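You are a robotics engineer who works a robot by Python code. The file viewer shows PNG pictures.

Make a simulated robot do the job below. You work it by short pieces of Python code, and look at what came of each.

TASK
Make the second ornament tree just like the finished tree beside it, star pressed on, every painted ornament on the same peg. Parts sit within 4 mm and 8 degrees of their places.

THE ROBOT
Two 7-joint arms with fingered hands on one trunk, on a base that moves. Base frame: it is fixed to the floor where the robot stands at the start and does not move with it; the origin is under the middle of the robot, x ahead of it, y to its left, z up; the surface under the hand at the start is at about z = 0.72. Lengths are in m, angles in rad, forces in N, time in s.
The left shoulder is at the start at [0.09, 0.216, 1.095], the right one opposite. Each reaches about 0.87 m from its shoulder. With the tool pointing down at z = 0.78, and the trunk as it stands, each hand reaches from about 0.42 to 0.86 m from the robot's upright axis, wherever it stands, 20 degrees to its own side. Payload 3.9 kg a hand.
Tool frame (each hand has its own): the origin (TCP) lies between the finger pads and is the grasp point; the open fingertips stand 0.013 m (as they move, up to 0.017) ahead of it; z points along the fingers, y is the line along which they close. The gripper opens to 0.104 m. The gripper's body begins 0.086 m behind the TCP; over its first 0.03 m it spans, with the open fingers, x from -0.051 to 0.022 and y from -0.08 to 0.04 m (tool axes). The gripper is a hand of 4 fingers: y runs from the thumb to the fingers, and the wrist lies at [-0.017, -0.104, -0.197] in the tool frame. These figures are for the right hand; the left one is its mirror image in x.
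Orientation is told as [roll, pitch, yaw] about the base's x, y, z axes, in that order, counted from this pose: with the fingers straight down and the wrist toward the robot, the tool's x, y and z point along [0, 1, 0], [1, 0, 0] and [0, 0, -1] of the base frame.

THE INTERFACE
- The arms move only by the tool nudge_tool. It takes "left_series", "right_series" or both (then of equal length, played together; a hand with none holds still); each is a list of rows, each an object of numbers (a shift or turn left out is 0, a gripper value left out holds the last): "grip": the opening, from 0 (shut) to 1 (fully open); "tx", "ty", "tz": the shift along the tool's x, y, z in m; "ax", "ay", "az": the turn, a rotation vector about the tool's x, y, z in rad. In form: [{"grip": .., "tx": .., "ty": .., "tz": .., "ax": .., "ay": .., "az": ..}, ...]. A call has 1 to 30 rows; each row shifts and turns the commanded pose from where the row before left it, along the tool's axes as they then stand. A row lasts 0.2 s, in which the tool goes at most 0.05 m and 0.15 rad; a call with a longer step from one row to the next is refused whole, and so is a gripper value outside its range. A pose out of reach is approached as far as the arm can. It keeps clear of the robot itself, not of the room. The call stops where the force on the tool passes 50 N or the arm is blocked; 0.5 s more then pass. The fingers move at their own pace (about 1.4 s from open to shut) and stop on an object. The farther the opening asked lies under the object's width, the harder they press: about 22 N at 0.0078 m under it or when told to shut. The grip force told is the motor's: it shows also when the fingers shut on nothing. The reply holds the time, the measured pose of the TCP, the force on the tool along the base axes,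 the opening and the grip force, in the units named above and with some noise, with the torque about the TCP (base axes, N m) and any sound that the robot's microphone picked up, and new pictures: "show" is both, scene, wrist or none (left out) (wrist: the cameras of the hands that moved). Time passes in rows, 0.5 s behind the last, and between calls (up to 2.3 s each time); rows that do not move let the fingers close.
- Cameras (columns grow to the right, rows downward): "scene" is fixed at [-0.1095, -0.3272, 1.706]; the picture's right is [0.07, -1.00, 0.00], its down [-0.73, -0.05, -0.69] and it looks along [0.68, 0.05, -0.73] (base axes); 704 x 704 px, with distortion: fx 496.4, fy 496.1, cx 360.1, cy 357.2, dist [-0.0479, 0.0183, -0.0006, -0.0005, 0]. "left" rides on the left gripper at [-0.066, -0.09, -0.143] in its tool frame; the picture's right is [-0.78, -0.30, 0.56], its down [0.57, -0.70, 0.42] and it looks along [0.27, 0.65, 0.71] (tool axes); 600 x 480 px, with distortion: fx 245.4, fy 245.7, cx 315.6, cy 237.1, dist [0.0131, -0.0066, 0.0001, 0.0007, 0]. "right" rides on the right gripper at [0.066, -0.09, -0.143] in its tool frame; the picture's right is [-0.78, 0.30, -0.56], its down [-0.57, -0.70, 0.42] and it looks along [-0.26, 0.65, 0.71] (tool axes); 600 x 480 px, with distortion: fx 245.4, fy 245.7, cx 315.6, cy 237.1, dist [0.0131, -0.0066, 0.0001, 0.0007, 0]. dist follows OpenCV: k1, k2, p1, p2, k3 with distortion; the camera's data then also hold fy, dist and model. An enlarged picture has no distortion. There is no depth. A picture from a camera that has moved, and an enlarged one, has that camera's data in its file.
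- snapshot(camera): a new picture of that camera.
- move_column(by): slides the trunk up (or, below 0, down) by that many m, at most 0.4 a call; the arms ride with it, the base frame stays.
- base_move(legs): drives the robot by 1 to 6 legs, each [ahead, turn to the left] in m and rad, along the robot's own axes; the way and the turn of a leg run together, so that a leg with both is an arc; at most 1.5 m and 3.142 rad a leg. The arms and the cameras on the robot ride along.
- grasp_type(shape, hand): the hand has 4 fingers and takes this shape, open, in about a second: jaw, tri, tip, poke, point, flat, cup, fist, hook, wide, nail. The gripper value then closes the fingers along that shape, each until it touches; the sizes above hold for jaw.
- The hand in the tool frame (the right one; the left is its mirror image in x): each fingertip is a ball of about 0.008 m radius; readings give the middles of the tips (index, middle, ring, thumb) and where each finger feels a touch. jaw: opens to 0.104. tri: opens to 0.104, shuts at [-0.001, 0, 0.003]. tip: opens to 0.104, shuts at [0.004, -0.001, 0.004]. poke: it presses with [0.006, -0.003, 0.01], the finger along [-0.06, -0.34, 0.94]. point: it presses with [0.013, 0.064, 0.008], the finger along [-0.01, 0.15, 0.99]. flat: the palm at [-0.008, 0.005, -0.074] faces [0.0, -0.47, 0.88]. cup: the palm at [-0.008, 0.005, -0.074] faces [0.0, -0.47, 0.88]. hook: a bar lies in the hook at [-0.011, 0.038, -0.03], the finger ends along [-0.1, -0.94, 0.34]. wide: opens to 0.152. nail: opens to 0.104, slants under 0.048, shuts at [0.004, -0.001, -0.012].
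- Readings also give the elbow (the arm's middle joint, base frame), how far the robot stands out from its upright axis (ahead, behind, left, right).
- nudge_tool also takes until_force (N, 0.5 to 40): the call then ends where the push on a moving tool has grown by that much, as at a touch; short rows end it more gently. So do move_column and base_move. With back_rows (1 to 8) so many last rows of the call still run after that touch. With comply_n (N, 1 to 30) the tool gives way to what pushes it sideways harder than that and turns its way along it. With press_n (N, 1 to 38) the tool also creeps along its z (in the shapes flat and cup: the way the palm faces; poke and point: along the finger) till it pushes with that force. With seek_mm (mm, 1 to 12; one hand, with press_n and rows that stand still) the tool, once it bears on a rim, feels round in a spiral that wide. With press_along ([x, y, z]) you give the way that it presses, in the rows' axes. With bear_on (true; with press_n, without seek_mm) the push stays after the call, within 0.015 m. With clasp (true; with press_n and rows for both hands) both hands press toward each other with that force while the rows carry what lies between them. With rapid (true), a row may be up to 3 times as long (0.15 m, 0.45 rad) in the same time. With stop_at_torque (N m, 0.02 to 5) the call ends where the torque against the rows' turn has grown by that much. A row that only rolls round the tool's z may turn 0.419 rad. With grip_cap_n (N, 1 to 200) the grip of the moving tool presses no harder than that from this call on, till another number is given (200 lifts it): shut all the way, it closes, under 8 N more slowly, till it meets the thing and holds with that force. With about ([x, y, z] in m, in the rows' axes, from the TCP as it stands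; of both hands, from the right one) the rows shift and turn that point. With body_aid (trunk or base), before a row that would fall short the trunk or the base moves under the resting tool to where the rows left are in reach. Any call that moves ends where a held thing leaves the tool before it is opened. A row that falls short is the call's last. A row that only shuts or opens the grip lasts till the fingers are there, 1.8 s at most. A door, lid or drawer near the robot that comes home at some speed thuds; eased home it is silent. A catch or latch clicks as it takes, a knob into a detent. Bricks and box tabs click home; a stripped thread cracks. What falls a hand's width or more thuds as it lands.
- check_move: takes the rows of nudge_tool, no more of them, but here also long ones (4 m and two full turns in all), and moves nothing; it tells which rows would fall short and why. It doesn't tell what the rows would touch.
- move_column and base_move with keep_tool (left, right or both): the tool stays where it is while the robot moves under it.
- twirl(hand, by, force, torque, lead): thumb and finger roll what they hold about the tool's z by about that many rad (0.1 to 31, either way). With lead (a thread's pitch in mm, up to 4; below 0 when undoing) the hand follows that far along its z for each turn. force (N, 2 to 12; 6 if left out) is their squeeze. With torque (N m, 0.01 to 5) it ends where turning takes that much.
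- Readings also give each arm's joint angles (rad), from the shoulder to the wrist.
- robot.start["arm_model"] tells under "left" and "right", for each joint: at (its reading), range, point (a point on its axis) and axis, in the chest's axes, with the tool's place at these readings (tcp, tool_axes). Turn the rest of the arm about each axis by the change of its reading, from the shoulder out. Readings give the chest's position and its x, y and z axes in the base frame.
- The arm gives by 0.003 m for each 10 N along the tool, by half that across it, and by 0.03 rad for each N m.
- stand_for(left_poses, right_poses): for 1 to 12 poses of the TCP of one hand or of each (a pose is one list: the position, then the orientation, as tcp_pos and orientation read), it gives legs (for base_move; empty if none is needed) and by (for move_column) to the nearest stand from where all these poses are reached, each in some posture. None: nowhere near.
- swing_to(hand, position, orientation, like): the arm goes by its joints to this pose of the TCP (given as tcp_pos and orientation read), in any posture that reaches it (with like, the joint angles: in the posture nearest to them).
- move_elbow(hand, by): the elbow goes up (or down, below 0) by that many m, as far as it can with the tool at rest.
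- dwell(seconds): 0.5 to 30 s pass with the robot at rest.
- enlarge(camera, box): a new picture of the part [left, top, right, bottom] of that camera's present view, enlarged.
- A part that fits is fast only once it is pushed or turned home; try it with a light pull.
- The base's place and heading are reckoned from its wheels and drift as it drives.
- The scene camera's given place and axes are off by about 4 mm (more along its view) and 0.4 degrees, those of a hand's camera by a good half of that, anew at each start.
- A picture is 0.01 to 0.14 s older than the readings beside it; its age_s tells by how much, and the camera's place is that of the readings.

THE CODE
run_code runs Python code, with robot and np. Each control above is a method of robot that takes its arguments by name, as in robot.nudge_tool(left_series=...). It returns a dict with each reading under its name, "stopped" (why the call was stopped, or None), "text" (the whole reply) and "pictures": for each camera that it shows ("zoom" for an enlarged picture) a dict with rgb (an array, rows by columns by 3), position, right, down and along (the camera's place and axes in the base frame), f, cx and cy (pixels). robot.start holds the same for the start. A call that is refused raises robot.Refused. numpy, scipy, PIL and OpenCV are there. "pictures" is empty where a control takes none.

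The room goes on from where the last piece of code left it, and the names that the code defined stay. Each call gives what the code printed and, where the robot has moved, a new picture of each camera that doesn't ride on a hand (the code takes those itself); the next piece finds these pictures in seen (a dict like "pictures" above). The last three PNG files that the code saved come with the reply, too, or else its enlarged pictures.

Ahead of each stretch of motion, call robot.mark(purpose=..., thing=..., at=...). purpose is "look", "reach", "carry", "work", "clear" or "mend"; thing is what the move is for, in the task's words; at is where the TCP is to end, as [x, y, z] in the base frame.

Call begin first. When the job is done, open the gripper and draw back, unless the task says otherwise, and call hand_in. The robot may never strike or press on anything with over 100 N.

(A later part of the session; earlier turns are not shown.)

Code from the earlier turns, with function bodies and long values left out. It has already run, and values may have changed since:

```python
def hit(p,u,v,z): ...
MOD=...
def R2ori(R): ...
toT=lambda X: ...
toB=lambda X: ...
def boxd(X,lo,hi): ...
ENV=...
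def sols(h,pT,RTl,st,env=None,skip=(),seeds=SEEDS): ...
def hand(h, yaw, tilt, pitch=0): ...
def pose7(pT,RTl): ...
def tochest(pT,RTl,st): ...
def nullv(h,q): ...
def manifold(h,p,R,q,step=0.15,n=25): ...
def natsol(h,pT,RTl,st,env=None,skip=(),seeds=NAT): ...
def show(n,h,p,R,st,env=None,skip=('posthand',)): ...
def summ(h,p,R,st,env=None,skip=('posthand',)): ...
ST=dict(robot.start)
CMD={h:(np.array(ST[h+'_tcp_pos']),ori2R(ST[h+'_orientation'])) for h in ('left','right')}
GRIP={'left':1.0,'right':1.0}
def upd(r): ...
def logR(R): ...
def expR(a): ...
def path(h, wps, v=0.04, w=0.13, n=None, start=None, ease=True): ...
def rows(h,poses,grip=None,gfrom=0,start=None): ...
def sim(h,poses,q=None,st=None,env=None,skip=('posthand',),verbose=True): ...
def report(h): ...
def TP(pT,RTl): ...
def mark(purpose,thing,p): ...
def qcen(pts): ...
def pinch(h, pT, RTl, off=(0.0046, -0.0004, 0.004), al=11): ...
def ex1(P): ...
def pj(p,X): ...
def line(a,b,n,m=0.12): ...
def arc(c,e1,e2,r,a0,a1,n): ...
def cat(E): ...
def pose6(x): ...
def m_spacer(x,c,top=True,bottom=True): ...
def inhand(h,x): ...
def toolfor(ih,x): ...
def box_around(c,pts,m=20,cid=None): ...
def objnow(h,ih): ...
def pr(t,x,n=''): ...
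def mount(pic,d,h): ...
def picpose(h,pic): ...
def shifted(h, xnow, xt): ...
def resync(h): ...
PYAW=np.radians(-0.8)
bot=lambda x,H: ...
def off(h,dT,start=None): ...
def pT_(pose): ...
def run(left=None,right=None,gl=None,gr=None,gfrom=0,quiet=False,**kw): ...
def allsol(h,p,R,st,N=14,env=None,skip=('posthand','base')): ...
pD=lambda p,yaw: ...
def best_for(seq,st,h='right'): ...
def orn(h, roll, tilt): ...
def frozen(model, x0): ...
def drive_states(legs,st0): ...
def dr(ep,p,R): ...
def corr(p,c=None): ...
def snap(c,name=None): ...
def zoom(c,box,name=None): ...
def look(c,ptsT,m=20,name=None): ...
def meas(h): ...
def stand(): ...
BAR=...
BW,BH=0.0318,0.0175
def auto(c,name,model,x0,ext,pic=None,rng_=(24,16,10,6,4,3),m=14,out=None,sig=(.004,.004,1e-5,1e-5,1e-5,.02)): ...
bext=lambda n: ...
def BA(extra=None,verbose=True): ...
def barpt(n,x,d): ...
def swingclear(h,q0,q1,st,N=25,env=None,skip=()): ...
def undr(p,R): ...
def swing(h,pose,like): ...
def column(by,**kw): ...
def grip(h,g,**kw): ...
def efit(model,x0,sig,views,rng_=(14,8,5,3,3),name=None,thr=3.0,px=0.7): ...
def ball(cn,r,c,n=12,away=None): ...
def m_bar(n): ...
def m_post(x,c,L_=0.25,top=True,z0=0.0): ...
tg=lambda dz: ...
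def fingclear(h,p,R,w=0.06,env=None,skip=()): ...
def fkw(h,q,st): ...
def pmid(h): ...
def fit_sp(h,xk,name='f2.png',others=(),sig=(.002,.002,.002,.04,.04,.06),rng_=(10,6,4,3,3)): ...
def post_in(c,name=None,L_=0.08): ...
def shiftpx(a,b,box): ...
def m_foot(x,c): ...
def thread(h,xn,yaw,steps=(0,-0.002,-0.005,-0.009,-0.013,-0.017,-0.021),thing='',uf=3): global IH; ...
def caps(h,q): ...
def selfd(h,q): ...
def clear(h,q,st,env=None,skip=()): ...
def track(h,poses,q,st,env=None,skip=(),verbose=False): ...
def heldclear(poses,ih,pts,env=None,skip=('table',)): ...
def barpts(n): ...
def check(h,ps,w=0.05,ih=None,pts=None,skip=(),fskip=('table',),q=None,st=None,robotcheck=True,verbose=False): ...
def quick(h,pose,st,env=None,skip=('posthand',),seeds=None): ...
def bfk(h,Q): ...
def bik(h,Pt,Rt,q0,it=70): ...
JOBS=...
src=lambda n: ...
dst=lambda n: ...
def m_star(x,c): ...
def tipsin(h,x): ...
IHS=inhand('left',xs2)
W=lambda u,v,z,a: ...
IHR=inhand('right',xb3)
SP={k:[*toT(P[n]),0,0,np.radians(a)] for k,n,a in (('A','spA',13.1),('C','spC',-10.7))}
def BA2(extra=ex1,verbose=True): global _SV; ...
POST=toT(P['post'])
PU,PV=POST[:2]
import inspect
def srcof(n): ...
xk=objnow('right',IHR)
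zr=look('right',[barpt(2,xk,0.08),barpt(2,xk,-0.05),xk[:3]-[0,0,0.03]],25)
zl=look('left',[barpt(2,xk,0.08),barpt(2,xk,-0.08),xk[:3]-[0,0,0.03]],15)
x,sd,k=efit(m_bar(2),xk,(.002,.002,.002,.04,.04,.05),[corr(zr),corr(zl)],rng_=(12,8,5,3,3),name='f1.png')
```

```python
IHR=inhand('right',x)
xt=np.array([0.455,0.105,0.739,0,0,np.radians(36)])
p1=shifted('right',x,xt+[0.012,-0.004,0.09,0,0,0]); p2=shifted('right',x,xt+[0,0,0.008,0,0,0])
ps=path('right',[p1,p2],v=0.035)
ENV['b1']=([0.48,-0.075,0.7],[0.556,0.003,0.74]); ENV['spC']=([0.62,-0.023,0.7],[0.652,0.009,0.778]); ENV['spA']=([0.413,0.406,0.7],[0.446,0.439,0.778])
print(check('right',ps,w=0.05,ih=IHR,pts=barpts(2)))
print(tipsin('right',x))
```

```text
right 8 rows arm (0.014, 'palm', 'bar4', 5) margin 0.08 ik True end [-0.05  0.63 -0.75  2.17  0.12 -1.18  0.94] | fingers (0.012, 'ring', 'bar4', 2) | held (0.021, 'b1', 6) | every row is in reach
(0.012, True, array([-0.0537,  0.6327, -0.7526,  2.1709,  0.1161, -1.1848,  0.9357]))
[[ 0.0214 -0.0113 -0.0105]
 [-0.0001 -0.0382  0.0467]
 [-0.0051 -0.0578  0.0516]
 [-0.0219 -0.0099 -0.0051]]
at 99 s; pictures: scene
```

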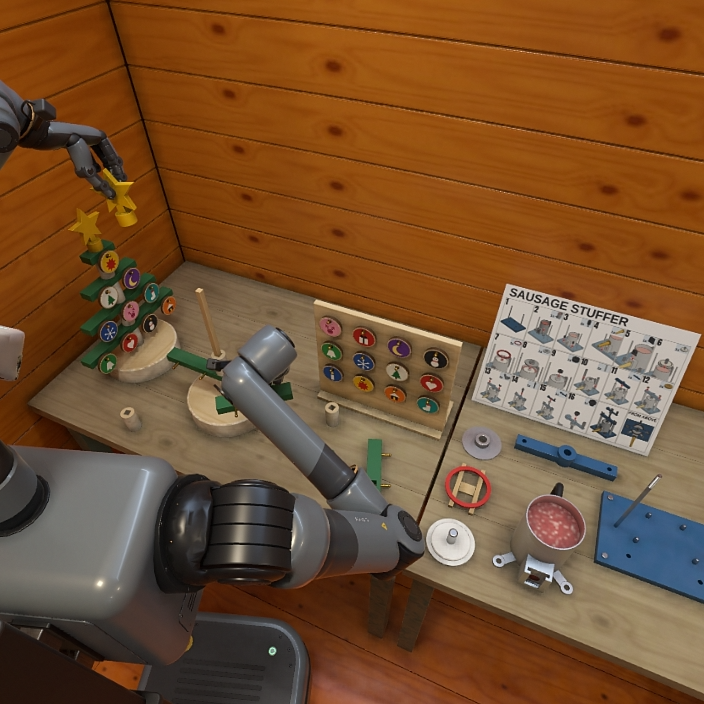

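```python
xt=np.array([0.447,0.098,0.739,0,0,np.radians(36)])
p1=shifted('right',x,xt+[0.004,0.0,0.14,0,0,0]); p2=shifted('right',x,xt+[0,0,0.007,0,0,0])
ps=path('right',[p1,p2],v=0.035)
c=check('right',ps,w=0.05,ih=IHR,pts=barpts(2))
if c[0]>0.012 and c[1]:
    mark('carry','2-peg bar (to a spot in reach, until its turn)',p2[0]-[0,0,0.007])
    run(right=ps)
    xk=objnow('right',IHR); pr('kin',xk)
    dz=xk[2]-0.739
    ps=[off('right',[0,0,-d]) for d in np.linspace(0,dz+0.003,5)[1:]]
    r=run(right=ps,until_force=2.5); xk=objnow('right',IHR); pr('kin',xk); print(r['stopped'])
snap('right','r.png')
```

```text
right 8 rows arm (0.025, 'palm', 'bar4', 6) margin 0.05 ik True end [-0.15  0.53 -0.68  2.19  0.07 -1.2   0.81] | fingers (0.03, 'ring', 'bar4', 3) | held (0.023, 'b1', 6) | every row is in reach
right T [0.455  0.0863 0.7399] err mm [-1.9  1.3  0. ] rot deg [ 0.17 -0.18 -0.05] F [-0.2  0.2  0. ] w 0.0282 gf 16.0 q [-0.08  0.65 -0.75  2.19  0.11 -1.18  0.94] chest z 1.1641
kin [0.4447 0.0986 0.746 ] [-0.07 -0.07 35.92] [] 
right T [0.4574 0.0867 0.7339] err mm [0. 0. 0.] rot deg [ 0.37 -0.15  0.02] F [-0.2  0.3  0. ] w 0.0283 gf 15.7 q [-0.08  0.64 -0.75  2.18  0.1  -1.16  0.94] chest z 1.164
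["stopped in row 4 (right hand): the force on the tool changed by as much as was asked; the commanded pose now lies on the row's line, as far along as the tool got"]
kin [0.4471 0.099  0.7401] [ 0.14 -0.04 35.99] [] 
stopped in row 4 (right hand): the force on the tool changed by as much as was asked; the commanded pose now lies on the row's line, as far along as the tool got
at 102 s; pictures: scene, r.png
```

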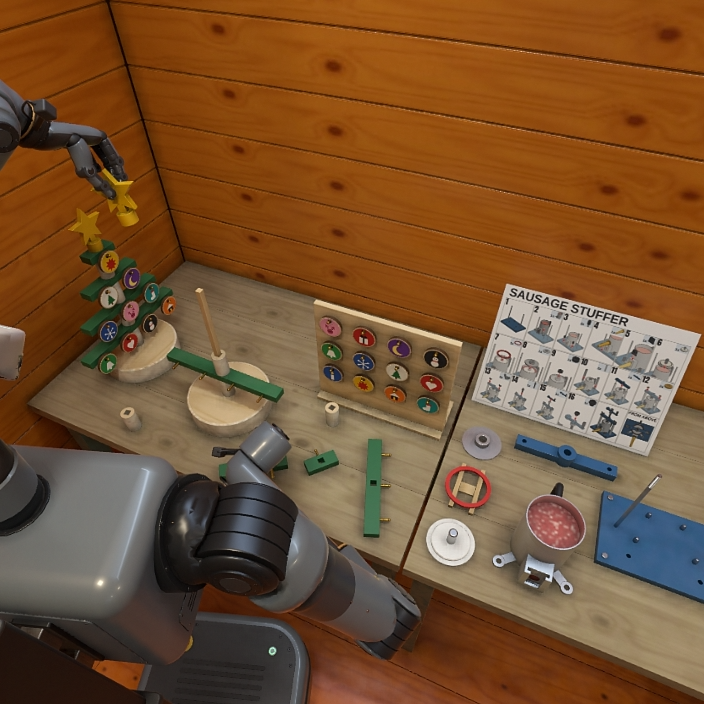

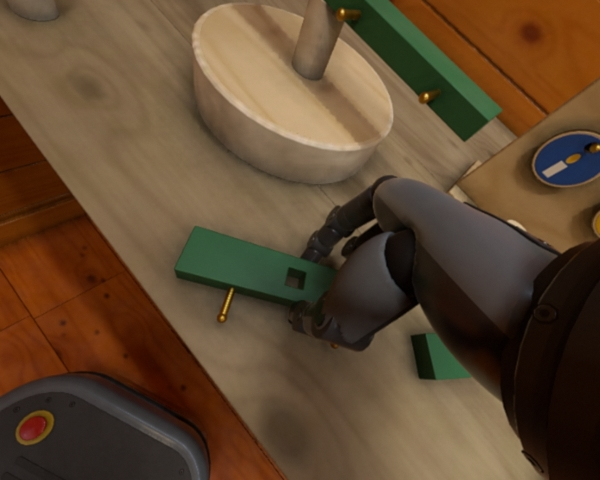

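```python
mark('clear','2-peg bar',CMD['right'][0]+[0,0,0.06])
grip('right',0.55)
BAR[2]=list(xk); BAR[2][2]=0.739; BAR[2][3]=BAR[2][4]=0
x3,z=auto('scene',None,m_bar(3),BAR[3],bext(3),out='f1.png',rng_=(10,6,4,3))
print(x3, np.degrees(x3[5]))
ENV['b2']=([0.38,0.025,0.7],[0.507,0.17,0.74])
for tilt in (0,4):
  g=TP(barpt(3,BAR[3],-0.042)*[1,1,0]+[0,0,0.7355],hand('right',110.5,tilt))
  up=off('right',[0,0,0.05]); 
  ps=path('right',[up,off('right',[-0.015,0.01,0.07],g),off('right',[0,0,0.035],g),g],v=0.04)
  print(check('right',ps,w=0.06,fskip=('table','b2')))
```

```text
right T [0.4566 0.0855 0.735 ] err mm [-0.8 -1.2  1.1] rot deg [ 0.36 -0.28 -0.  ] F [-0.1  0.3  2.6] w 0.0601 gf 0.0 q [-0.08  0.65 -0.75  2.18  0.1  -1.16  0.94] chest z 1.1641
 tips [[0.0098, 0.0378, 0.0041], [-0.0104, -0.0039, -0.0465], [-0.0298, -0.0071, -0.0545], [-0.0005, -0.0371, 0.0022]] touch [[0.0061, 0.0423, 0.0127], None, None, None] None
scene None shift mm [ 0.7  0.7 -0. ] yaw 110.6 (146, 170)
[ 0.5138 -0.1629  0.7394 -0.      0.      1.9302] 110.58974128075359
right 17 rows arm (0.025, 'palm', 'bar4', 0) margin 0.14 ik True end [ 0.09  1.21 -0.39  1.74  1.81 -1.21 -1.46] | fingers (0.013, 'ring', 'b1', 16) | held (9,) | every row is in reach
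(0.013, True, array([ 0.0866,  1.2099, -0.3943,  1.7447,  1.8137, -1.2114, -1.4563]))
right 17 rows arm (0.021, 'wrist', 'discs', 14) margin 0.15 ik True end [ 0.13  1.17 -0.4   1.69  1.8  -1.3  -1.42] | fingers (0.013, 'ring', 'b1', 16) | held (9,) | every row is in reach
(0.013, True, array([ 0.1326,  1.1678, -0.4027,  1.6938,  1.7984, -1.2986, -1.4171]))
at 104 s; pictures: scene, f1.png
```

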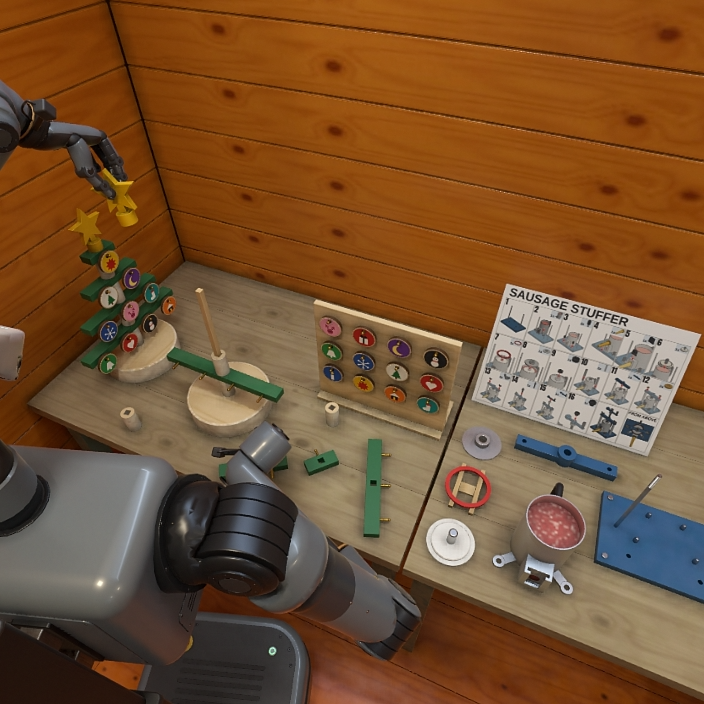

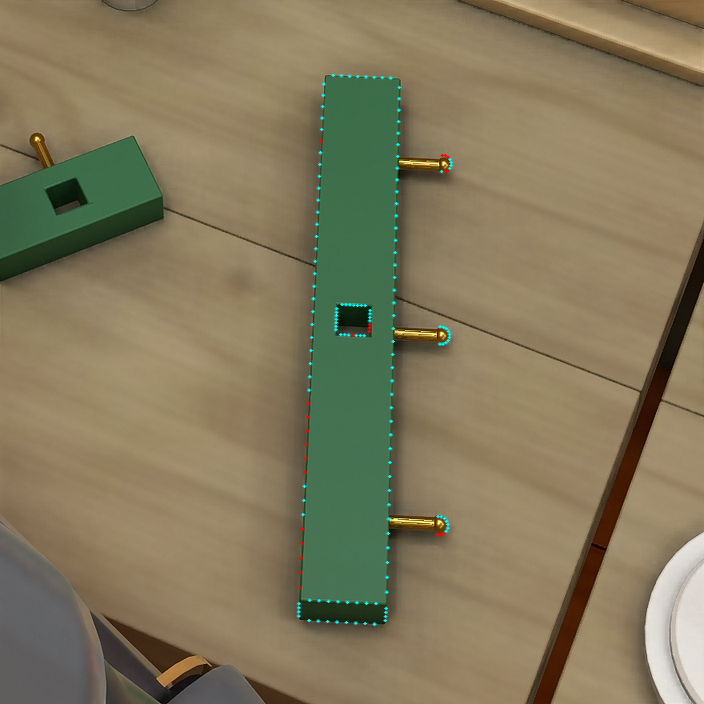

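```python
BAR[3]=list(x3)
st=stand(); print(st)
for tilt in (2,):
  g=TP(barpt(3,BAR[3],-0.042)*[1,1,0]+[0,0,0.7355],hand('right',110.6,tilt))
  ih=(g[1].T@(pose6(BAR[3])[0]-g[0]),g[1].T@pose6(BAR[3])[1])
  top=toolfor(ih,[PU,PV,1.0852+BH+0.008,0,0,PYAW]); seat=toolfor(ih,[PU,PV,0.918,0,0,PYAW])
  for dz in (0,0.06,0.12):
    st2=np.array(st)+[0,0,0,dz]
    ps0=path('right',[off('right',[0,0,0.05]),off('right',[-0.015,0.01,0.07],g),off('right',[0,0,0.035],g),g],v=0.04)
    q0=track('right',ps0,ST['right_joint angles'],st)[2][-1]
    w1=off('right',[-0.01,0,0.06+dz],g)
    w2=TP([0.49,-0.08,0.98+dz*0.5],hand('right',65,tilt)); w3=TP([0.52,0.08,1.13],hand('right',15,tilt))
    ps=path('right',[w1,w2,w3,off('right',[0,0,0.012],top),top],start=off('right',[0,0,dz],g))
    print(dz); c=check('right',ps,w=0.032,ih=ih,pts=barpts(3),skip=('posthand',),fskip=('table','post'),q=q0,st=st2,robotcheck=False,verbose=4)
    c=check('right',path('right',[seat],start=top,v=0.02),w=0.032,skip=(),q=c[2],st=st2,robotcheck=False)
```

```text
(np.float64(0.035341134010720636), np.float64(0.04347816658555279), np.float64(0.3347773243813405), np.float64(1.164100885488915))
0
Traceback (most recent call last):
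  File "code105", line 14, in <module>
    print(dz); c=check('right',ps,w=0.032,ih=ih,pts=barpts(3),skip=('posthand',),fskip=('table','post'),q=q0,st=st2,robotcheck=False,verbose=4)
                 ~~~~~^^^^^^^^^^^^^^^^^^^^^^^^^^^^^^^^^^^^^^^^^^^^^^^^^^^^^^^^^^^^^^^^^^^^^^^^^^^^^^^^^^^^^^^^^^^^^^^^^^^^^^^^^^^^^^^^^^^^^^^^^
  File "code84", line 43, in check
    t=track(h,ps,ST[h+'_joint angles'] if q is None else q,st or stand(),skip=skip,verbose=verbose); fc=min(((*fingclear(h,*a,w=w,skip=fskip),i) for i,a in enumerate(ps)),key=lambda c:c[0])
                                                           ^^^^^^^^^^^^^
ValueError: The truth value of an array with more than one element is ambiguous. Use a.any() or a.all()
at 104 s; pictures: none, as the robot has not moved
```

```python
for tilt in (2,):
  g=TP(barpt(3,BAR[3],-0.042)*[1,1,0]+[0,0,0.7355],hand('right',110.6,tilt))
  ih=(g[1].T@(pose6(BAR[3])[0]-g[0]),g[1].T@pose6(BAR[3])[1])
  top=toolfor(ih,[PU,PV,1.0852+BH+0.008,0,0,PYAW]); seat=toolfor(ih,[PU,PV,0.918,0,0,PYAW])
  for dz in (0,0.06,0.12):
    st2=tuple(np.array(st)+[0,0,0,dz])
    ps0=path('right',[off('right',[0,0,0.05]),off('right',[-0.015,0.01,0.07],g),off('right',[0,0,0.035],g),g],v=0.04)
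    q0=track('right',ps0,ST['right_joint angles'],st)[2][-1]
    w1=off('right',[-0.01,0,0.06+dz],g)
    w2=TP([0.49,-0.08,0.98+dz*0.5],hand('right',65,tilt)); w3=TP([0.52,0.08,1.13],hand('right',15,tilt))
    ps=path('right',[w1,w2,w3,off('right',[0,0,0.012],top),top],start=off('right',[0,0,dz],g))
    print(dz); c=check('right',ps,w=0.032,ih=ih,pts=barpts(3),skip=('posthand',),fskip=('table','post'),q=q0,st=st2,robotcheck=False,verbose=4)
    c=check('right',path('right',[seat],start=top,v=0.02),w=0.032,skip=(),q=c[2],st=st2,robotcheck=False)
```

```text
0
    0 [ 0.55  -0.148  0.755]  [ 0.09  1.23 -0.36  1.77  1.83 -1.26 -1.41] (0.029, 'wrist', 'discs')
    4 [ 0.513 -0.128  0.89 ]  [-0.51  1.62  0.3   2.2   2.06 -0.95 -0.92] (0.109, 'flange', 'discs')
    8 [ 0.49  -0.069  0.999] FAIL [-1.12  1.67  1.14  2.48  1.83 -0.82 -0.02] (0.146, 'palm', 'discs')
    9 [ 0.492 -0.05   1.028] FAIL [-1.12  1.73  1.24  2.48  1.78 -0.87  0.23] (0.155, 'palm', 'discs')
    10 [ 0.496 -0.028  1.057] FAIL [-1.12  1.81  1.35  2.48  1.72 -0.93  0.49] (0.172, 'palm', 'discs')
    11 [ 0.5   -0.005  1.084] FAIL [-1.12  1.89  1.44  2.48  1.64 -1.01  0.77] (0.192, 'palm', 'discs')
    12 [0.505 0.021 1.107] FAIL [-1.12  1.99  1.52  2.48  1.55 -1.1   1.03] (0.21, 'palm', 'discs')
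    16 [0.551 0.147 1.128] FAIL [-1.    2.54  1.45  2.14  1.47 -1.27  1.61] (0.212, 'palm', 'board')
    17 [0.57  0.181 1.125] FAIL [-0.76  2.54  1.17  2.11  1.53 -1.09  1.71] (0.202, 'palm', 'board')
    18 [0.582 0.202 1.119] FAIL [-0.77  2.54  1.17  2.06  1.5  -1.1   1.81] (0.205, 'palm', 'board')
    19 [0.582 0.202 1.107] FAIL [-1.12  2.54  1.47  2.17  1.34 -1.26  1.82] (0.184, 'palm', 'board')
right 20 rows arm (0.029, 'wrist', 'discs', 0) margin 0.03 ik False end [-1.12  2.54  1.47  2.17  1.34 -1.26  1.82] | fingers (0.029, 'ring', 'b1', 0) | held (0.051, 'b1', 0) | every (unchecked)
right 12 rows arm (0.094, 'palm', 'discs', 11) margin 0.03 ik False end [-1.12  2.54  0.95  2.31  0.82 -0.84  2.18] | fingers (0.01, 'idx', 'sp2', 11) | held (9,) | every (unchecked)
0.06
    0 [ 0.55  -0.148  0.815]  [ 0.09  1.23 -0.36  1.77  1.83 -1.26 -1.41] (0.029, 'wrist', 'discs')
    4 [ 0.513 -0.128  0.937]  [-0.46  1.62  0.22  2.2   2.04 -0.93 -0.93] (0.117, 'palm', 'discs')
    8 [ 0.49  -0.069  1.025] FAIL [-1.12  1.69  1.01  2.48  1.73 -0.72 -0.01] (0.159, 'palm', 'discs')
    9 [ 0.492 -0.05   1.049] FAIL [-1.12  1.76  1.09  2.48  1.67 -0.76  0.24] (0.165, 'palm', 'discs')
    10 [ 0.496 -0.028  1.072] FAIL [-1.12  1.84  1.18  2.48  1.6  -0.82  0.51] (0.177, 'palm', 'discs')
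    11 [ 0.5   -0.005  1.094] FAIL [-1.12  1.94  1.26  2.48  1.51 -0.9   0.79] (0.192, 'palm', 'discs')
    12 [0.505 0.021 1.112] FAIL [-1.12  2.04  1.33  2.48  1.42 -0.99  1.07] (0.208, 'palm', 'discs')
    13 [0.512 0.048 1.124] FAIL [-1.12  2.14  1.37  2.48  1.33 -1.08  1.33] (0.22, 'palm', 'discs')
    16 [0.551 0.147 1.128] FAIL [-1.12  2.54  1.4   2.22  1.29 -1.2   1.72] (0.213, 'palm', 'board')
    17 [0.57  0.181 1.125] FAIL [-1.12  2.54  1.4   2.23  1.29 -1.22  1.83] (0.211, 'palm', 'board')
    18 [0.582 0.202 1.119] FAIL [-1.12  2.54  1.73  2.17  1.12 -1.36  1.82] (0.354, 'wrist', 'post')
    19 [0.582 0.202 1.107] FAIL [-1.12  2.54  1.7   2.18  1.1  -1.33  1.85] (0.344, 'wrist', 'post')
right 20 rows arm (0.029, 'wrist', 'discs', 0) margin 0.03 ik False end [-1.12  2.54  1.7   2.18  1.1  -1.33  1.85] | fingers (0.073, 'ring', 'b1', 0) | held (0.049, 'discs', 0) | every (unchecked)
right 12 rows arm (0.088, 'palm', 'discs', 11) margin 0.03 ik False end [-1.12  2.54  0.85  2.24  0.8  -0.65  2.14] | fingers (0.01, 'idx', 'sp2', 11) | held (9,) | every (unchecked)
0.12
    0 [ 0.55  -0.148  0.875]  [ 0.09  1.23 -0.37  1.77  1.83 -1.26 -1.41] (0.048, 'flange', 'discs')
    4 [ 0.513 -0.128  0.984]  [-0.41  1.6   0.14  2.19  2.01 -0.91 -0.94] (0.13, 'palm', 'discs')
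    8 [ 0.49  -0.069  1.052] FAIL [-1.12  1.73  0.87  2.48  1.59 -0.61  0.03] (0.175, 'palm', 'discs')
    9 [ 0.492 -0.05   1.069] FAIL [-1.12  1.8   0.92  2.48  1.51 -0.64  0.29] (0.178, 'palm', 'discs')
    10 [ 0.496 -0.028  1.087] FAIL [-1.12  1.89  0.99  2.48  1.4  -0.68  0.58] (0.185, 'palm', 'discs')
    11 [ 0.5   -0.005  1.103] FAIL [-1.12  1.99  1.05  2.48  1.3  -0.76  0.89] (0.195, 'palm', 'discs')
    12 [0.505 0.021 1.117] FAIL [-1.12  2.1   1.11  2.48  1.2  -0.86  1.18] (0.207, 'palm', 'discs')
    13 [0.512 0.048 1.126] FAIL [-1.12  2.2   1.15  2.48  1.12 -0.97  1.44] (0.218, 'palm', 'board')
    16 [0.551 0.147 1.128] FAIL [-1.12  2.54  1.28  2.33  1.18 -1.21  1.88] (0.231, 'palm', 'board')
    17 [0.57  0.181 1.125] FAIL [-1.12  2.54  1.19  2.23  1.09 -0.96  1.88] (0.207, 'palm', 'board')
    18 [0.582 0.202 1.119] FAIL [-1.12  2.54  1.18  2.27  1.09 -1.02  2.  ] (0.202, 'palm', 'board')
    19 [0.582 0.202 1.107] FAIL [-1.12  2.54  1.14  2.28  1.06 -0.99  2.03] (0.193, 'palm', 'board')
right 20 rows arm (0.048, 'flange', 'discs', 0) margin 0.03 ik False end [-1.12  2.54  1.14  2.28  1.06 -0.99  2.03] | fingers (0.091, 'th0', 'discs', 0) | held (0.049, 'discs', 0) | every (unchecked)
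right 12 rows arm (0.109, 'palm', 'discs', 11) margin 0.03 ik False end [-1.12  2.54  0.77  2.26  0.77 -0.61  2.16] | fingers (0.01, 'idx', 'sp2', 11) | held (9,) | every (unchecked)
at 104 s; pictures: none, as the robot has not moved
```

```python
tilt=2
g=TP(barpt(3,BAR[3],-0.042)*[1,1,0]+[0,0,0.7355],hand('right',110.6,tilt))
ih=(g[1].T@(pose6(BAR[3])[0]-g[0]),g[1].T@pose6(BAR[3])[1])
top=toolfor(ih,[PU,PV,1.0852+BH+0.008,0,0,PYAW]); seat=toolfor(ih,[PU,PV,0.918,0,0,PYAW])
q0=track('right',ps0,ST['right_joint angles'],st)[2][-1]
w1=off('right',[-0.008,0,0.05],g)
w2=TP([0.53,-0.11,0.83],hand('right',45,tilt)); w2b=TP([0.535,-0.06,0.88],hand('right',5,tilt))
psA=path('right',[w1,w2,w2b],start=g)
cA=check('right',psA,w=0.032,ih=ih,pts=barpts(3),q=q0,st=st,robotcheck=False,verbose=4)
for dz in (0,0.06,0.12,0.18):
    st2=tuple(np.array(st)+[0,0,0,dz])
    w3=TP([0.555,0.03,1.10],hand('right',0,tilt))
    ps=path('right',[w3,off('right',[0,-0.04,0.018],top),off('right',[0,0,0.012],top),top],start=off('right',[0,0,dz],w2b))
    print(dz); c=check('right',ps,w=0.032,ih=ih,pts=barpts(3),skip=('posthand',),fskip=('table','post'),q=cA[2],st=st2,robotcheck=False)
    c=check('right',path('right',[seat],start=top,v=0.02),w=0.032,skip=(),q=c[2],st=st2,robotcheck=False)
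print(MOD['right']['lim'])
```

```text
0 [ 0.55  -0.148  0.755]  [ 0.09  1.23 -0.36  1.77  1.83 -1.26 -1.41] (0.029, 'wrist', 'discs')
    4 [ 0.536 -0.141  0.808]  [-0.21  1.45 -0.13  2.05  1.88 -0.92 -0.97] (0.084, 'wrist', 'discs')
    8 [ 0.531 -0.12   0.821]  [-0.49  1.68 -0.07  2.29  1.36 -0.43 -0.04] (0.095, 'palm', 'discs')
    12 [ 0.531 -0.092  0.849]  [-0.45  1.36 -0.12  2.45  0.59 -0.85  0.83] (0.097, 'palm', 'discs')
    16 [ 0.535 -0.06   0.88 ]  [-0.19  0.44 -0.22  2.46  0.05 -1.6   0.65] (0.098, 'palm', 'discs')
right 17 rows arm (0.029, 'wrist', 'discs', 0) margin 0.04 ik True end [-0.19  0.44 -0.22  2.46  0.05 -1.6   0.65] | fingers (0.029, 'ring', 'b1', 0) | held (0.021, 'bar4', 16) | every (unchecked)
0
right 13 rows arm (0.098, 'palm', 'discs', 0) margin 0.03 ik False end [ 0.88 -0.37 -0.18  1.71 -0.6  -1.98  0.56] | fingers (0.097, 'ring', 'discs', 3) | held (0.04, 'bar4', 0) | every (unchecked)
right 12 rows arm (0.015, 'palm', 'post', 6) margin 0.03 ik False end [ 0.59  0.19 -0.7   1.82 -0.05 -1.83  1.16] | fingers (0.01, 'idx', 'sp2', 11) | held (9,) | every (unchecked)
0.06
right 12 rows arm (0.103, 'palm', 'discs', 0) margin 0.03 ik False end [ 1.42  0.85 -1.18  2.03  0.99 -1.72  1.77] | fingers (0.098, 'ring', 'discs', 1) | held (0.098, 'bar4', 0) | every (unchecked)
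right 12 rows arm (0.015, 'palm', 'post', 6) margin 0.3 ik True end [ 1.18  0.74 -1.48  1.92  0.61 -1.48  1.92] | fingers (0.01, 'idx', 'sp2', 11) | held (9,) | every (unchecked)
0.12
right 10 rows arm (0.13, 'palm', 'discs', 0) margin 0.04 ik True end [ 1.23  0.78 -1.17  2.02  0.79 -1.72  1.76] | fingers (0.1, 'ring', 'discs', 0) | held (0.121, 'discs', 0) | every (unchecked)
right 12 rows arm (0.015, 'palm', 'post', 6) margin 0.3 ik True end [ 1.02  0.66 -1.45  1.79  0.45 -1.43  1.89] | fingers (0.01, 'idx', 'sp2', 11) | held (9,) | every (unchecked)
0.18
right 9 rows arm (0.165, 'palm', 'discs', 0) margin 0.07 ik True end [ 0.99  0.65 -1.09  1.96  0.53 -1.74  1.66] | fingers (0.115, 'ring', 'discs', 0) | held (0.13, 'discs', 0) | every (unchecked)
right 12 rows arm (0.015, 'palm', 'post', 6) margin 0.29 ik True end [ 0.81  0.54 -1.36  1.63  0.26 -1.37  1.8 ] | fingers (0.01, 'idx', 'sp2', 11) | held (9,) | every (unchecked)
[[-1.1519  2.9671]
 [-0.4014  2.5656]
 [-2.5656  2.5656]
 [ 0.0349  2.5133]
 [-2.8623  2.8623]
 [-2.0071  2.0071]
 [-3.002   3.002 ]]
at 104 s; pictures: none, as the robot has not moved
```

```python
hov=off('right',[-0.004,0,0.045],g)
ps=path('right',[off('right',[0,0,0.04]),TP([0.49,-0.02,0.80],hand('right',70,tilt)),hov],v=0.04)
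c=check('right',ps,w=0.06,fskip=('table','b2'))
if c[0]>0.012 and c[1]:
    mark('reach','3-peg bar',g[0])
    run(right=ps)
    upd(robot.grasp_type(shape='jaw',hand='right')); GRIP['right']=1.0; report('right')
    xr,z=auto('right',None,m_bar(3),BAR[3],bext(3),out='f1.png',rng_=(16,10,6,4,3)); print(xr,np.degrees(xr[5]))
    snap('right','r.png')
```

```text
right 15 rows arm (0.025, 'palm', 'bar4', 0) margin 0.13 ik True end [ 0.12  1.34 -0.4   1.82  1.94 -1.22 -1.4 ] | fingers (0.027, 'ring', 'bar4', 2) | held (9,) | every row is in reach
right T [ 0.5482 -0.1509  0.7803] err mm [-0.8 -2.8 -0.2] rot deg [ 0.22  0.16 -0.2 ] F [ 0.1 -0.7 -0.3] w 0.0592 gf 0.1 q [ 0.09  1.31 -0.35  1.82  1.91 -1.25 -1.39] chest z 1.1641
right T [ 0.5482 -0.1508  0.7804] err mm [-0.8 -2.7 -0.1] rot deg [ 0.11  0.16 -0.28] F [-0.4  0.1  0.2] w 0.0943 gf 0.1 q [ 0.09  1.31 -0.35  1.82  1.91 -1.25 -1.39] chest z 1.1641
right None shift mm [ 0.6 -3.7 -0. ] yaw 110.4 (154, 168)
[ 0.5143 -0.1666  0.7394  0.     -0.      1.9275] 110.43657121149118
at 110 s; pictures: scene, f1.png, r.png
```

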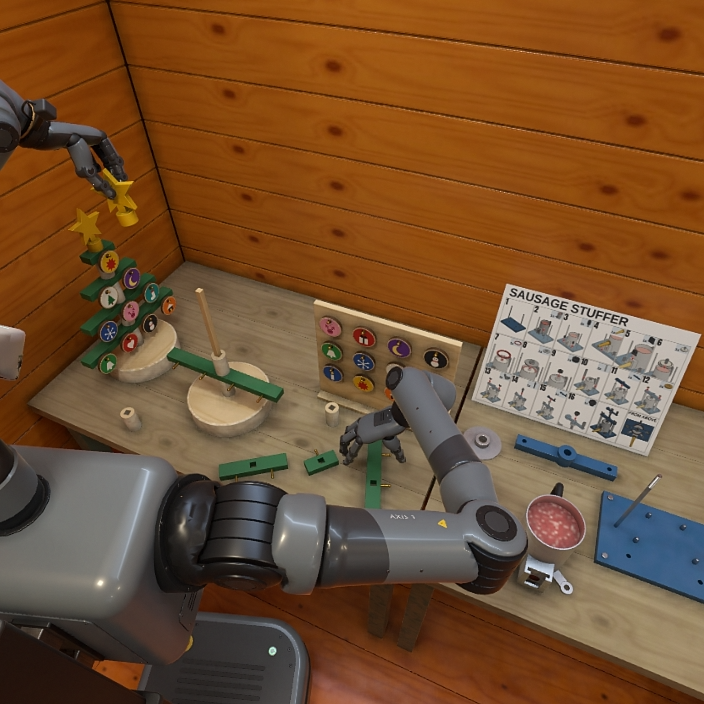

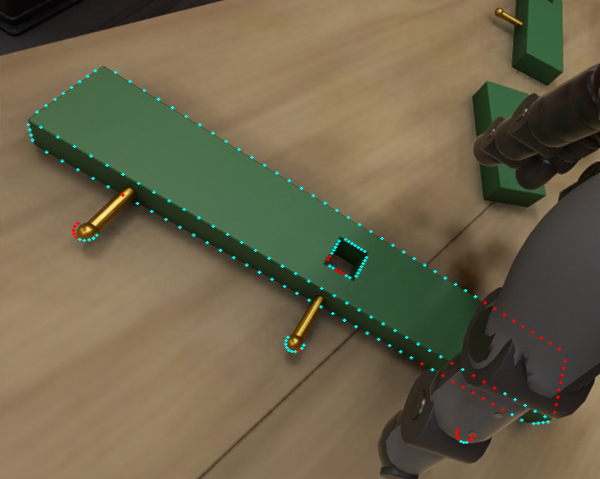

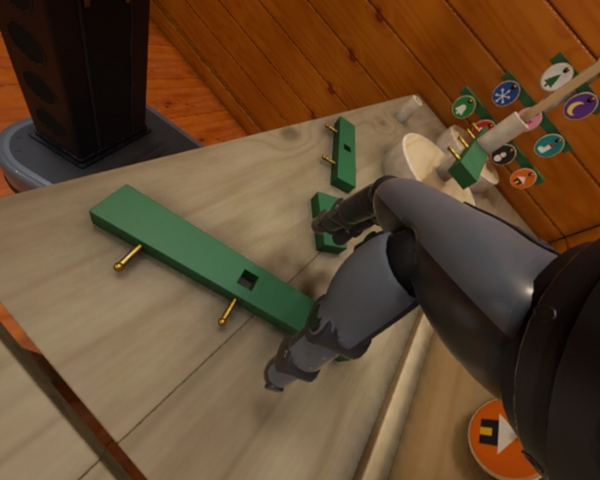

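```python
def rel(h,pose):
    pm,Rm=meas(h); pc,Rc=CMD[h]; return pc+Rc@Rm.T@(pose[0]-pm),Rc@Rm.T@pose[1]
gm=TP(barpt(3,xr,-0.042)*[1,1,0]+[0,0,0.7357],hand('right',np.degrees(xr[5]),tilt)); gc=rel('right',gm); print(pT_(gc)[0])
ps=path('right',[(gc[0]+[0,0,0.02],gc[1]),gc],v=0.014); ps+= [ps[-1]]
mark('reach','3-peg bar',gc[0])
r=run(right=ps,gr=0.56)
xr2,z=auto('right',None,m_bar(3),xr,bext(3),out='f1.png',rng_=(16,10,6,4,3)); print(tipsin('right',xr2), ST['right_touch'] if 'right_touch' in ST else '')
```

```text
[ 0.5547 -0.1493  0.7358]
right T [ 0.5544 -0.1507  0.7377] err mm [-0.2 -1.4  1.9] rot deg [0.31 0.32 0.25] F [0.6 0.8 0.4] w 0.0576 gf 0.0 q [ 0.14  1.23 -0.44  1.71  1.86 -1.24 -1.46] chest z 1.1622
right None shift mm [-0.8  1.4 -0. ] yaw 110.6 (161, 169)
[[ 0.036  -0.0328 -0.0049]
 [ 0.0359 -0.0541 -0.0062]
 [ 0.0369 -0.0756 -0.0046]
 [-0.0362 -0.0426 -0.0035]] [[0.0061, 0.0423, 0.0127], None, None, None]
at 111 s; pictures: scene, f1.png
```

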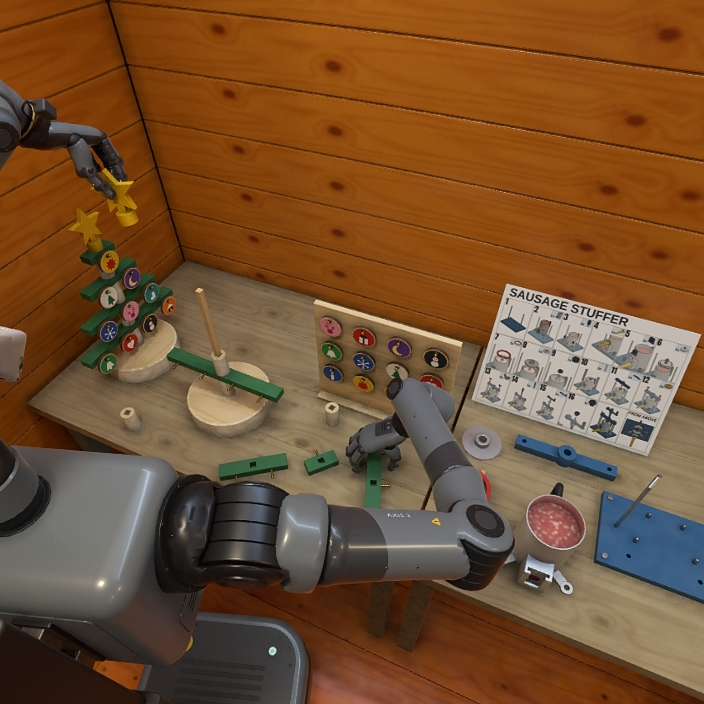

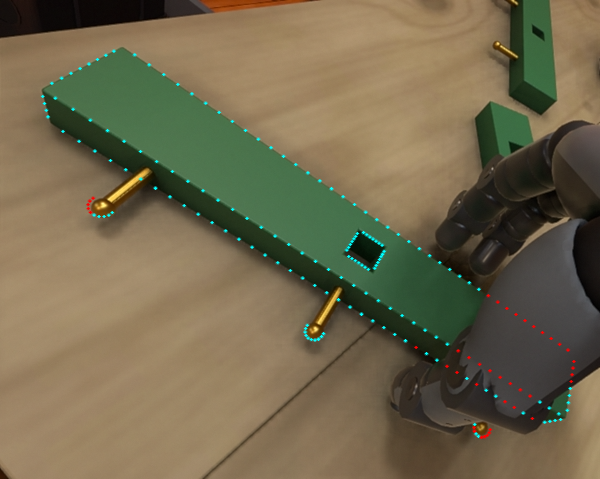

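```python
ST.pop('right_touch',None)
grip('right',0.0,grip_cap_n=22)
xg,z=auto('right',None,m_bar(3),xr2,bext(3),out='f1.png',rng_=(10,6,4,3),sig=(.003,.003,.002,.02,.02,.03)); pr('held',xg); print(tipsin('right',xg))
IHR=inhand('right',xg)
w1=off('right',[-0.008,0,0.05])
w2=TP([0.53,-0.11,0.83],hand('right',45,tilt)); w2b=TP([0.535,-0.07,0.87],hand('right',8,tilt))
psA=path('right',[w1,w2,w2b])
c=check('right',psA,w=0.032,ih=IHR,pts=barpts(3))
```

```text
right T [ 0.5543 -0.1503  0.7374] err mm [-0.4 -1.   1.6] rot deg [0.31 0.31 0.25] F [-0.2 -0.6 -0.5] w 0.0237 gf 22.2 q [ 0.14  1.23 -0.44  1.71  1.85 -1.24 -1.46] chest z 1.1622
 tips [[0.0076, 0.0188, 0.0044], [-0.0108, 0.0187, 0.0041], [-0.0303, 0.0184, 0.0011], [0.0, -0.0244, 0.0032]] touch [[0.0095, 0.0134, 0.0048], [-0.0109, 0.0132, 0.0041], [-0.0304, 0.012, 0.0017], [0.0005, -0.0189, 0.0028]] None
right None shift mm [ 1.  -1.6 -0.4] yaw 108.6 (164, 176)
held [ 0.5146 -0.1668  0.7391] [ -0.03   0.14 108.6 ] [] 
[[ 0.0215 -0.0344 -0.0056]
 [ 0.0221 -0.0528 -0.006 ]
 [ 0.0226 -0.0724 -0.0036]
 [-0.0214 -0.0438 -0.0049]]
right 17 rows arm (0.028, 'wrist', 'discs', 0) margin 0.03 ik True end [-0.23  0.49 -0.18  2.46  0.12 -1.53  0.61] | fingers (0.03, 'ring', 'b1', 0) | held (0.014, 'bar4', 16) | every row is in reach
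at 113 s; pictures: scene, f1.png
```

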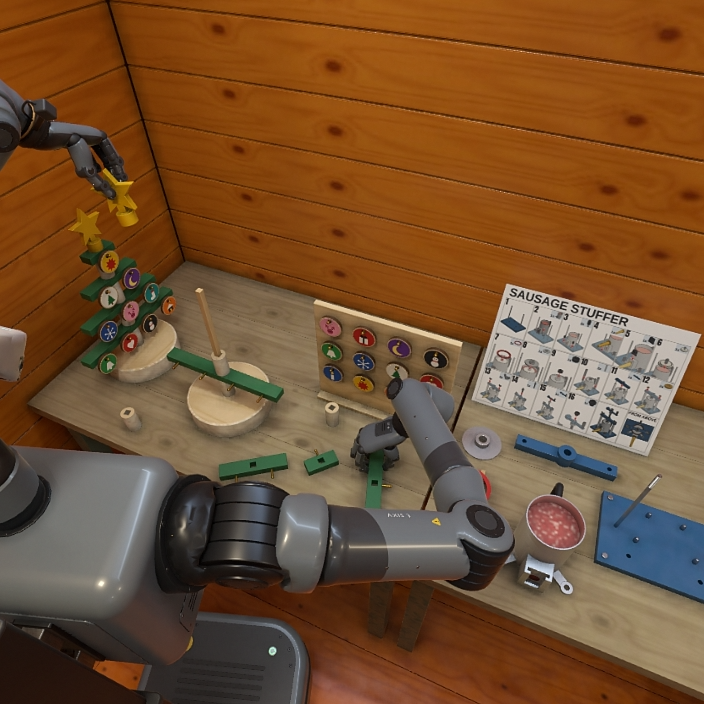

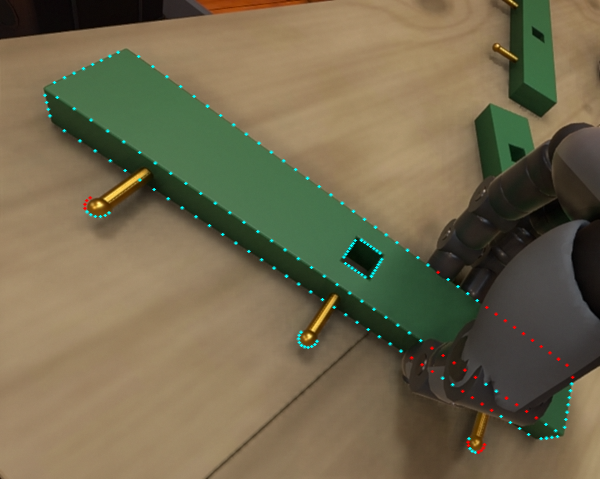

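```python
st=stand(); q=ST['right_joint angles']
for dz in np.arange(0,0.16,0.025): print(round(dz,3),clear('right',q,tuple(np.array(st)+[0,0,0,dz])),end=' ')
print()
dz=0.15; st2=tuple(np.array(st)+[0,0,0,dz]); s0=off('right',[0,0,dz])
top=shifted('right',xg,[PU,PV,1.0852+BH+0.008,0,0,PYAW])
w2=TP([0.535,-0.11,0.95],hand('right',50,tilt)); w3=TP([0.55,-0.02,1.05],hand('right',10,tilt))
ps=path('right',[w2,w3,off('right',[-0.005,-0.08,0.018],top),off('right',[0,-0.01,0.012],top),top],start=s0)
c=check('right',ps,w=0.032,ih=IHR,pts=barpts(3),skip=('posthand',),fskip=('table',),st=st2,robotcheck=False,verbose=3)
print(clear('left',ST['left_joint angles'],st2))
```

```text
0.0 (0.023, 'wrist', 'discs') 0.025 (0.023, 'wrist', 'discs') 0.05 (0.023, 'wrist', 'discs') 0.075 (0.023, 'wrist', 'discs') 0.1 (0.028, 'wrist', 'discs') 0.125 (0.039, 'flange', 'discs') 0.15 (0.046, 'flange', 'discs') 
    0 [ 0.552 -0.149  0.887]  [ 0.11  1.25 -0.43  1.75  1.85 -1.18 -1.39] (0.054, 'flange', 'discs')
    3 [ 0.541 -0.141  0.902]  [-0.1   1.38 -0.34  1.96  1.8  -0.85 -1.01] (0.086, 'flange', 'discs')
    6 [ 0.536 -0.124  0.929]  [-0.25  1.56 -0.33  2.19  1.48 -0.5  -0.34] (0.091, 'palm', 'discs')
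    9 [ 0.536 -0.1    0.964]  [-0.41  1.47 -0.21  2.34  0.79 -0.6   0.52] (0.099, 'palm', 'discs')
    12 [ 0.544 -0.052  1.021]  [-0.18  1.12 -0.26  2.46  0.5  -1.19  0.89] (0.124, 'palm', 'discs')
    15 [0.56  0.025 1.084]  [ 0.28  0.82 -0.49  2.41  0.35 -1.72  1.12] (0.163, 'palm', 'board')
    18 [0.581 0.13  1.124]  [ 0.9   0.87 -0.92  2.2   0.61 -1.79  1.56] (0.191, 'palm', 'board')
    21 [0.585 0.204 1.106]  [ 1.08  0.7  -1.1   1.99  0.62 -1.74  1.66] (0.168, 'cam', 'post')
right 22 rows arm (0.054, 'flange', 'discs', 0) margin 0.05 ik True end [ 1.08  0.7  -1.1   1.99  0.62 -1.74  1.66] | fingers (0.024, 'idx', 'post', 21) | held (0.01, 'post', 21) | every (unchecked)
(0.169, 'elbow', 'walll')
at 113 s; pictures: none, as the robot has not moved
```

```python
mark('carry','3-peg bar',top[0])
column(0.15)
report('right')
c=check('right',ps,w=0.032,ih=IHR,pts=barpts(3),skip=('posthand',),fskip=('table',))
if c[1]:
    r=run(right=ps+[ps[-1]])
xk=objnow('right',IHR); pr('kin',xk)
snap('left','l.png'); snap('right','r.png')
```

```text
right T [ 0.5545 -0.1513  0.8862] err mm [-0.2 -2.   0.4] rot deg [0.34 0.31 0.13] F [ 0.5 -0.2 -0.9] w 0.0233 gf 22.4 q [ 0.14  1.23 -0.44  1.71  1.85 -1.24 -1.46] chest z 1.3116
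right 22 rows arm (0.054, 'flange', 'discs', 0) margin 0.05 ik True end [ 1.08  0.7  -1.1   1.99  0.63 -1.74  1.66] | fingers (0.024, 'idx', 'post', 21) | held (0.01, 'post', 21) | every row is in reach
right T [0.5867 0.2018 1.1078] err mm [ 1.7 -2.3  2. ] rot deg [ 0.22 -0.3   0.24] F [ 0.3  0.5 -0.5] w 0.0214 gf 22.1 q [ 0.89  0.54 -0.91  1.95  0.42 -1.83  1.46] chest z 1.3161
kin [0.5843 0.2448 1.1093] [-0.09 -0.61 -0.81] []
at 121 s; pictures: scene, l.png, r.png
```

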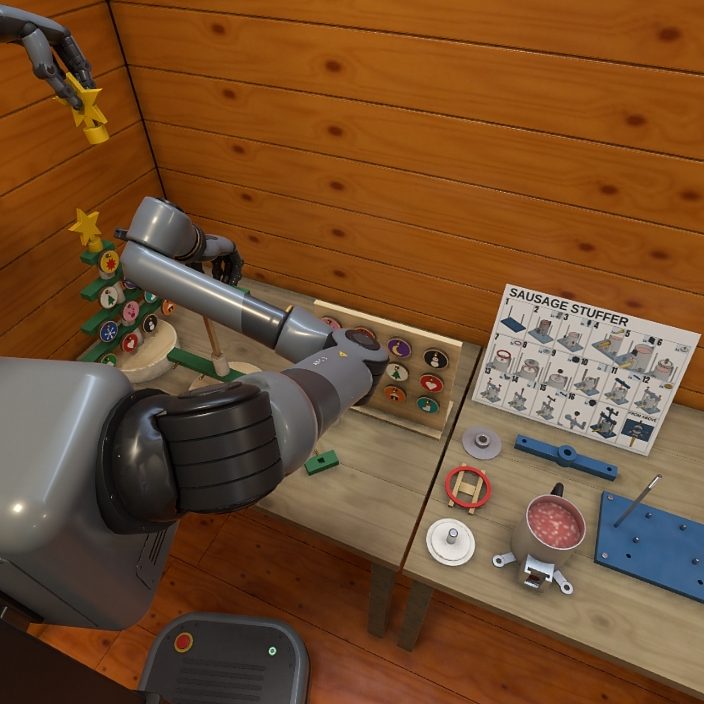

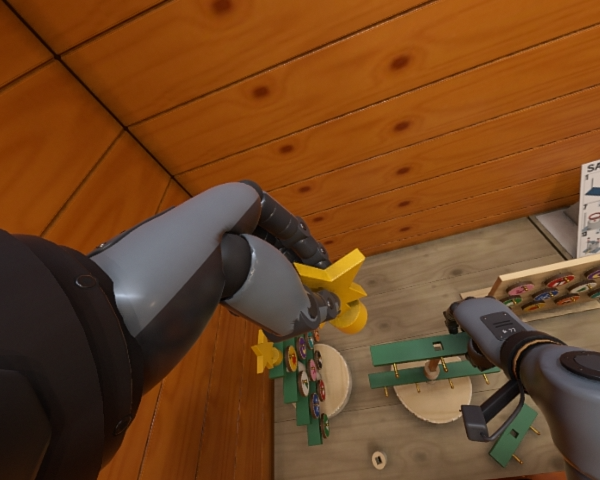

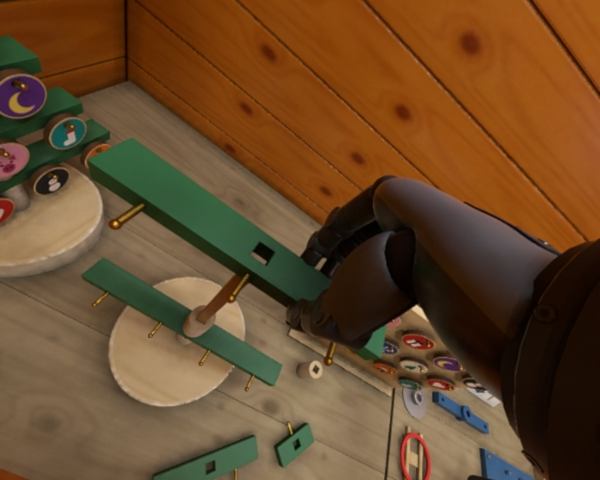

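```python
zr=look('right',[barpt(3,xk,0.12),barpt(3,xk,-0.04),xk[:3]-[0.04,0,0.02]],15)
zl=look('left',[barpt(3,xk,0.12),barpt(3,xk,-0.06),xk[:3]-[0.04,0,0.02]],10)
xr_,sd,k=efit(m_bar(3),xk,(.002,.002,.002,.04,.04,.05),[corr(zr)],rng_=(12,8,5,3,3),name='f1.png'); pr('fit r',xr_,k)
xl_,sd,k=efit(m_bar(3),xr_,(.003,.003,.0005,.01,.01,.05),[corr(zl)],rng_=(12,8,5,3,3)); pr('fit l',xl_,k)
zl2=look('left',[POST,POST-[0,0,0.2],xk[:3]],14,'l.png')
zr2=look('right',[POST,POST-[0,0,0.2],xk[:3]],20,'r.png')
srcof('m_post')
```

```text
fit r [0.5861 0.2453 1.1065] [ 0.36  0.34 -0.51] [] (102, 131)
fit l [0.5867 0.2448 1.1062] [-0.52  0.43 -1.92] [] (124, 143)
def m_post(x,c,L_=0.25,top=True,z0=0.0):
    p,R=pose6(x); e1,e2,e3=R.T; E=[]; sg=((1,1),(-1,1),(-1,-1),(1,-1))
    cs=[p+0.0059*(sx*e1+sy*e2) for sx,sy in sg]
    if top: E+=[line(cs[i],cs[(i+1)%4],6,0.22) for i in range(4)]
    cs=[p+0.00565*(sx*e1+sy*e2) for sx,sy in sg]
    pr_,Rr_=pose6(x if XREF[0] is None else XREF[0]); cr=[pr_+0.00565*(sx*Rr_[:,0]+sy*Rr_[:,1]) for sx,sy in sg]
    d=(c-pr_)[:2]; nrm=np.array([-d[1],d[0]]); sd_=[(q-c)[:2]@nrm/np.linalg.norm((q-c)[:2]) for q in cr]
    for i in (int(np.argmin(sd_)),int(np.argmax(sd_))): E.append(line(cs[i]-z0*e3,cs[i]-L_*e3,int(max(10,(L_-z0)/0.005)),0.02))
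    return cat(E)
at 121 s; pictures: f1.png, l.png, r.png
```

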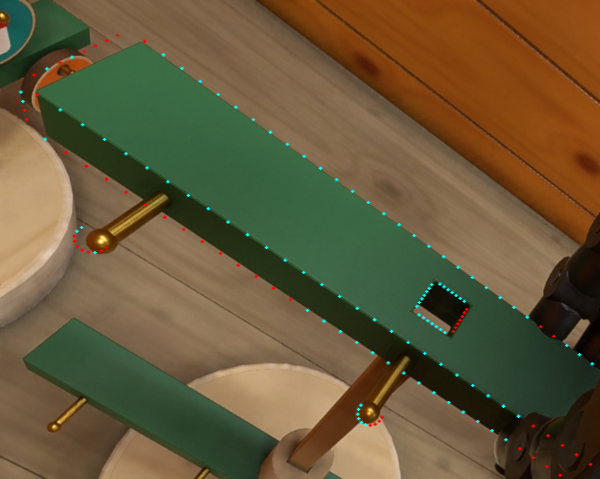

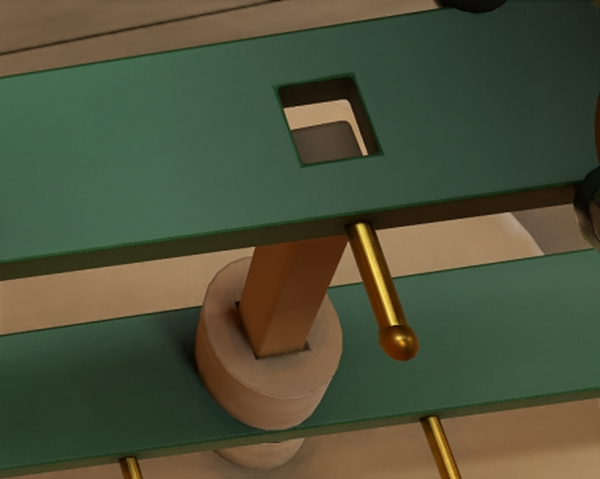

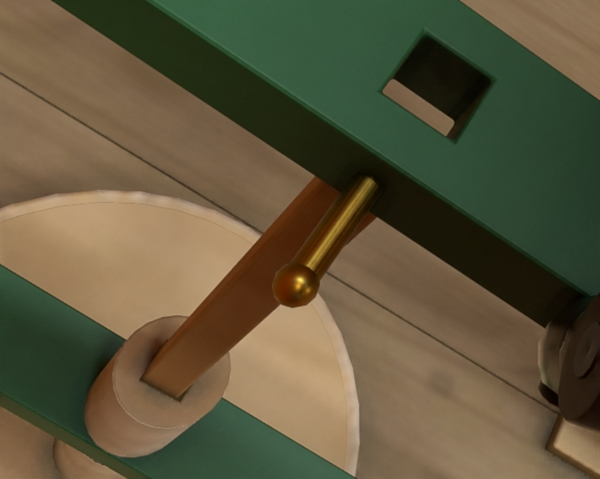

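```python
best=None
for tu in (-0.03,-0.015,0,0.015):
    x0=xk.copy(); x0[3]+=tu
    x_,sd,k=efit(m_bar(3),x0,(.003,.003,.003,.04,.04,.05),[corr(zr)],rng_=(16,12,8,5,3,3)); pr('fit r',x_,k)
    if best is None or k[0]>best[1]: best=(x_,k[0])
xr_,sd,k=efit(m_bar(3),best[0],(.003,.003,.003,.04,.04,.05),[corr(zr)],rng_=(5,3,3),name='f1.png'); pr('best',xr_,k)
xl_,sd,k=efit(m_bar(3),xr_,(.003,.003,.0005,.02,.02,.05),[corr(zl)],rng_=(12,8,5,3,3),name='f2.png'); pr('fit l',xl_,k)
cl=corr(zl2)
print('post corner pred',pj(cl,toB(np.array([POST+[0.0059,-0.0059,0],POST+[0.0059,0.0059,0]]))))
print('corner seen',toT(hit(cl,350,119.5,POST[2]))-POST-[0.0059,-0.0059,0])
hc=[toT(hit(cl,u,v,xl_[2])) for u,v in ((277,87),(354,75),(382,154),(302,166))]; print(np.mean(hc,0),hc)
```

```text
fit r [0.5866 0.2451 1.1054] [-2.   -0.87 -2.  ] [] (132, 146)
fit r [0.5866 0.2451 1.1054] [-2.   -0.87 -2.  ] [] (132, 146)
fit r [0.5864 0.2452 1.106 ] [ 0.56 -0.31 -0.54] [] (100, 136)
fit r [0.5864 0.2452 1.106 ] [ 0.56 -0.29 -0.53] [] (99, 136)
best [0.5867 0.2451 1.1054] [-1.98 -0.88 -1.99] [] (134, 146)
fit l [0.5868 0.245  1.1058] [-1.51  0.48 -2.12] [] (124, 141)
post corner pred [[348.8547 128.125 ]
 [285.1905 139.5506]]
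corner seen [ 0.0014 -0.0008  0.    ]
[0.5864 0.2446 1.1058] [array([0.5934, 0.2511, 1.1058]), array([0.5931, 0.2374, 1.1058]), array([0.5793, 0.238 , 1.1058]), array([0.5797, 0.252 , 1.1058])]
at 121 s; pictures: f1.png, f2.png
```

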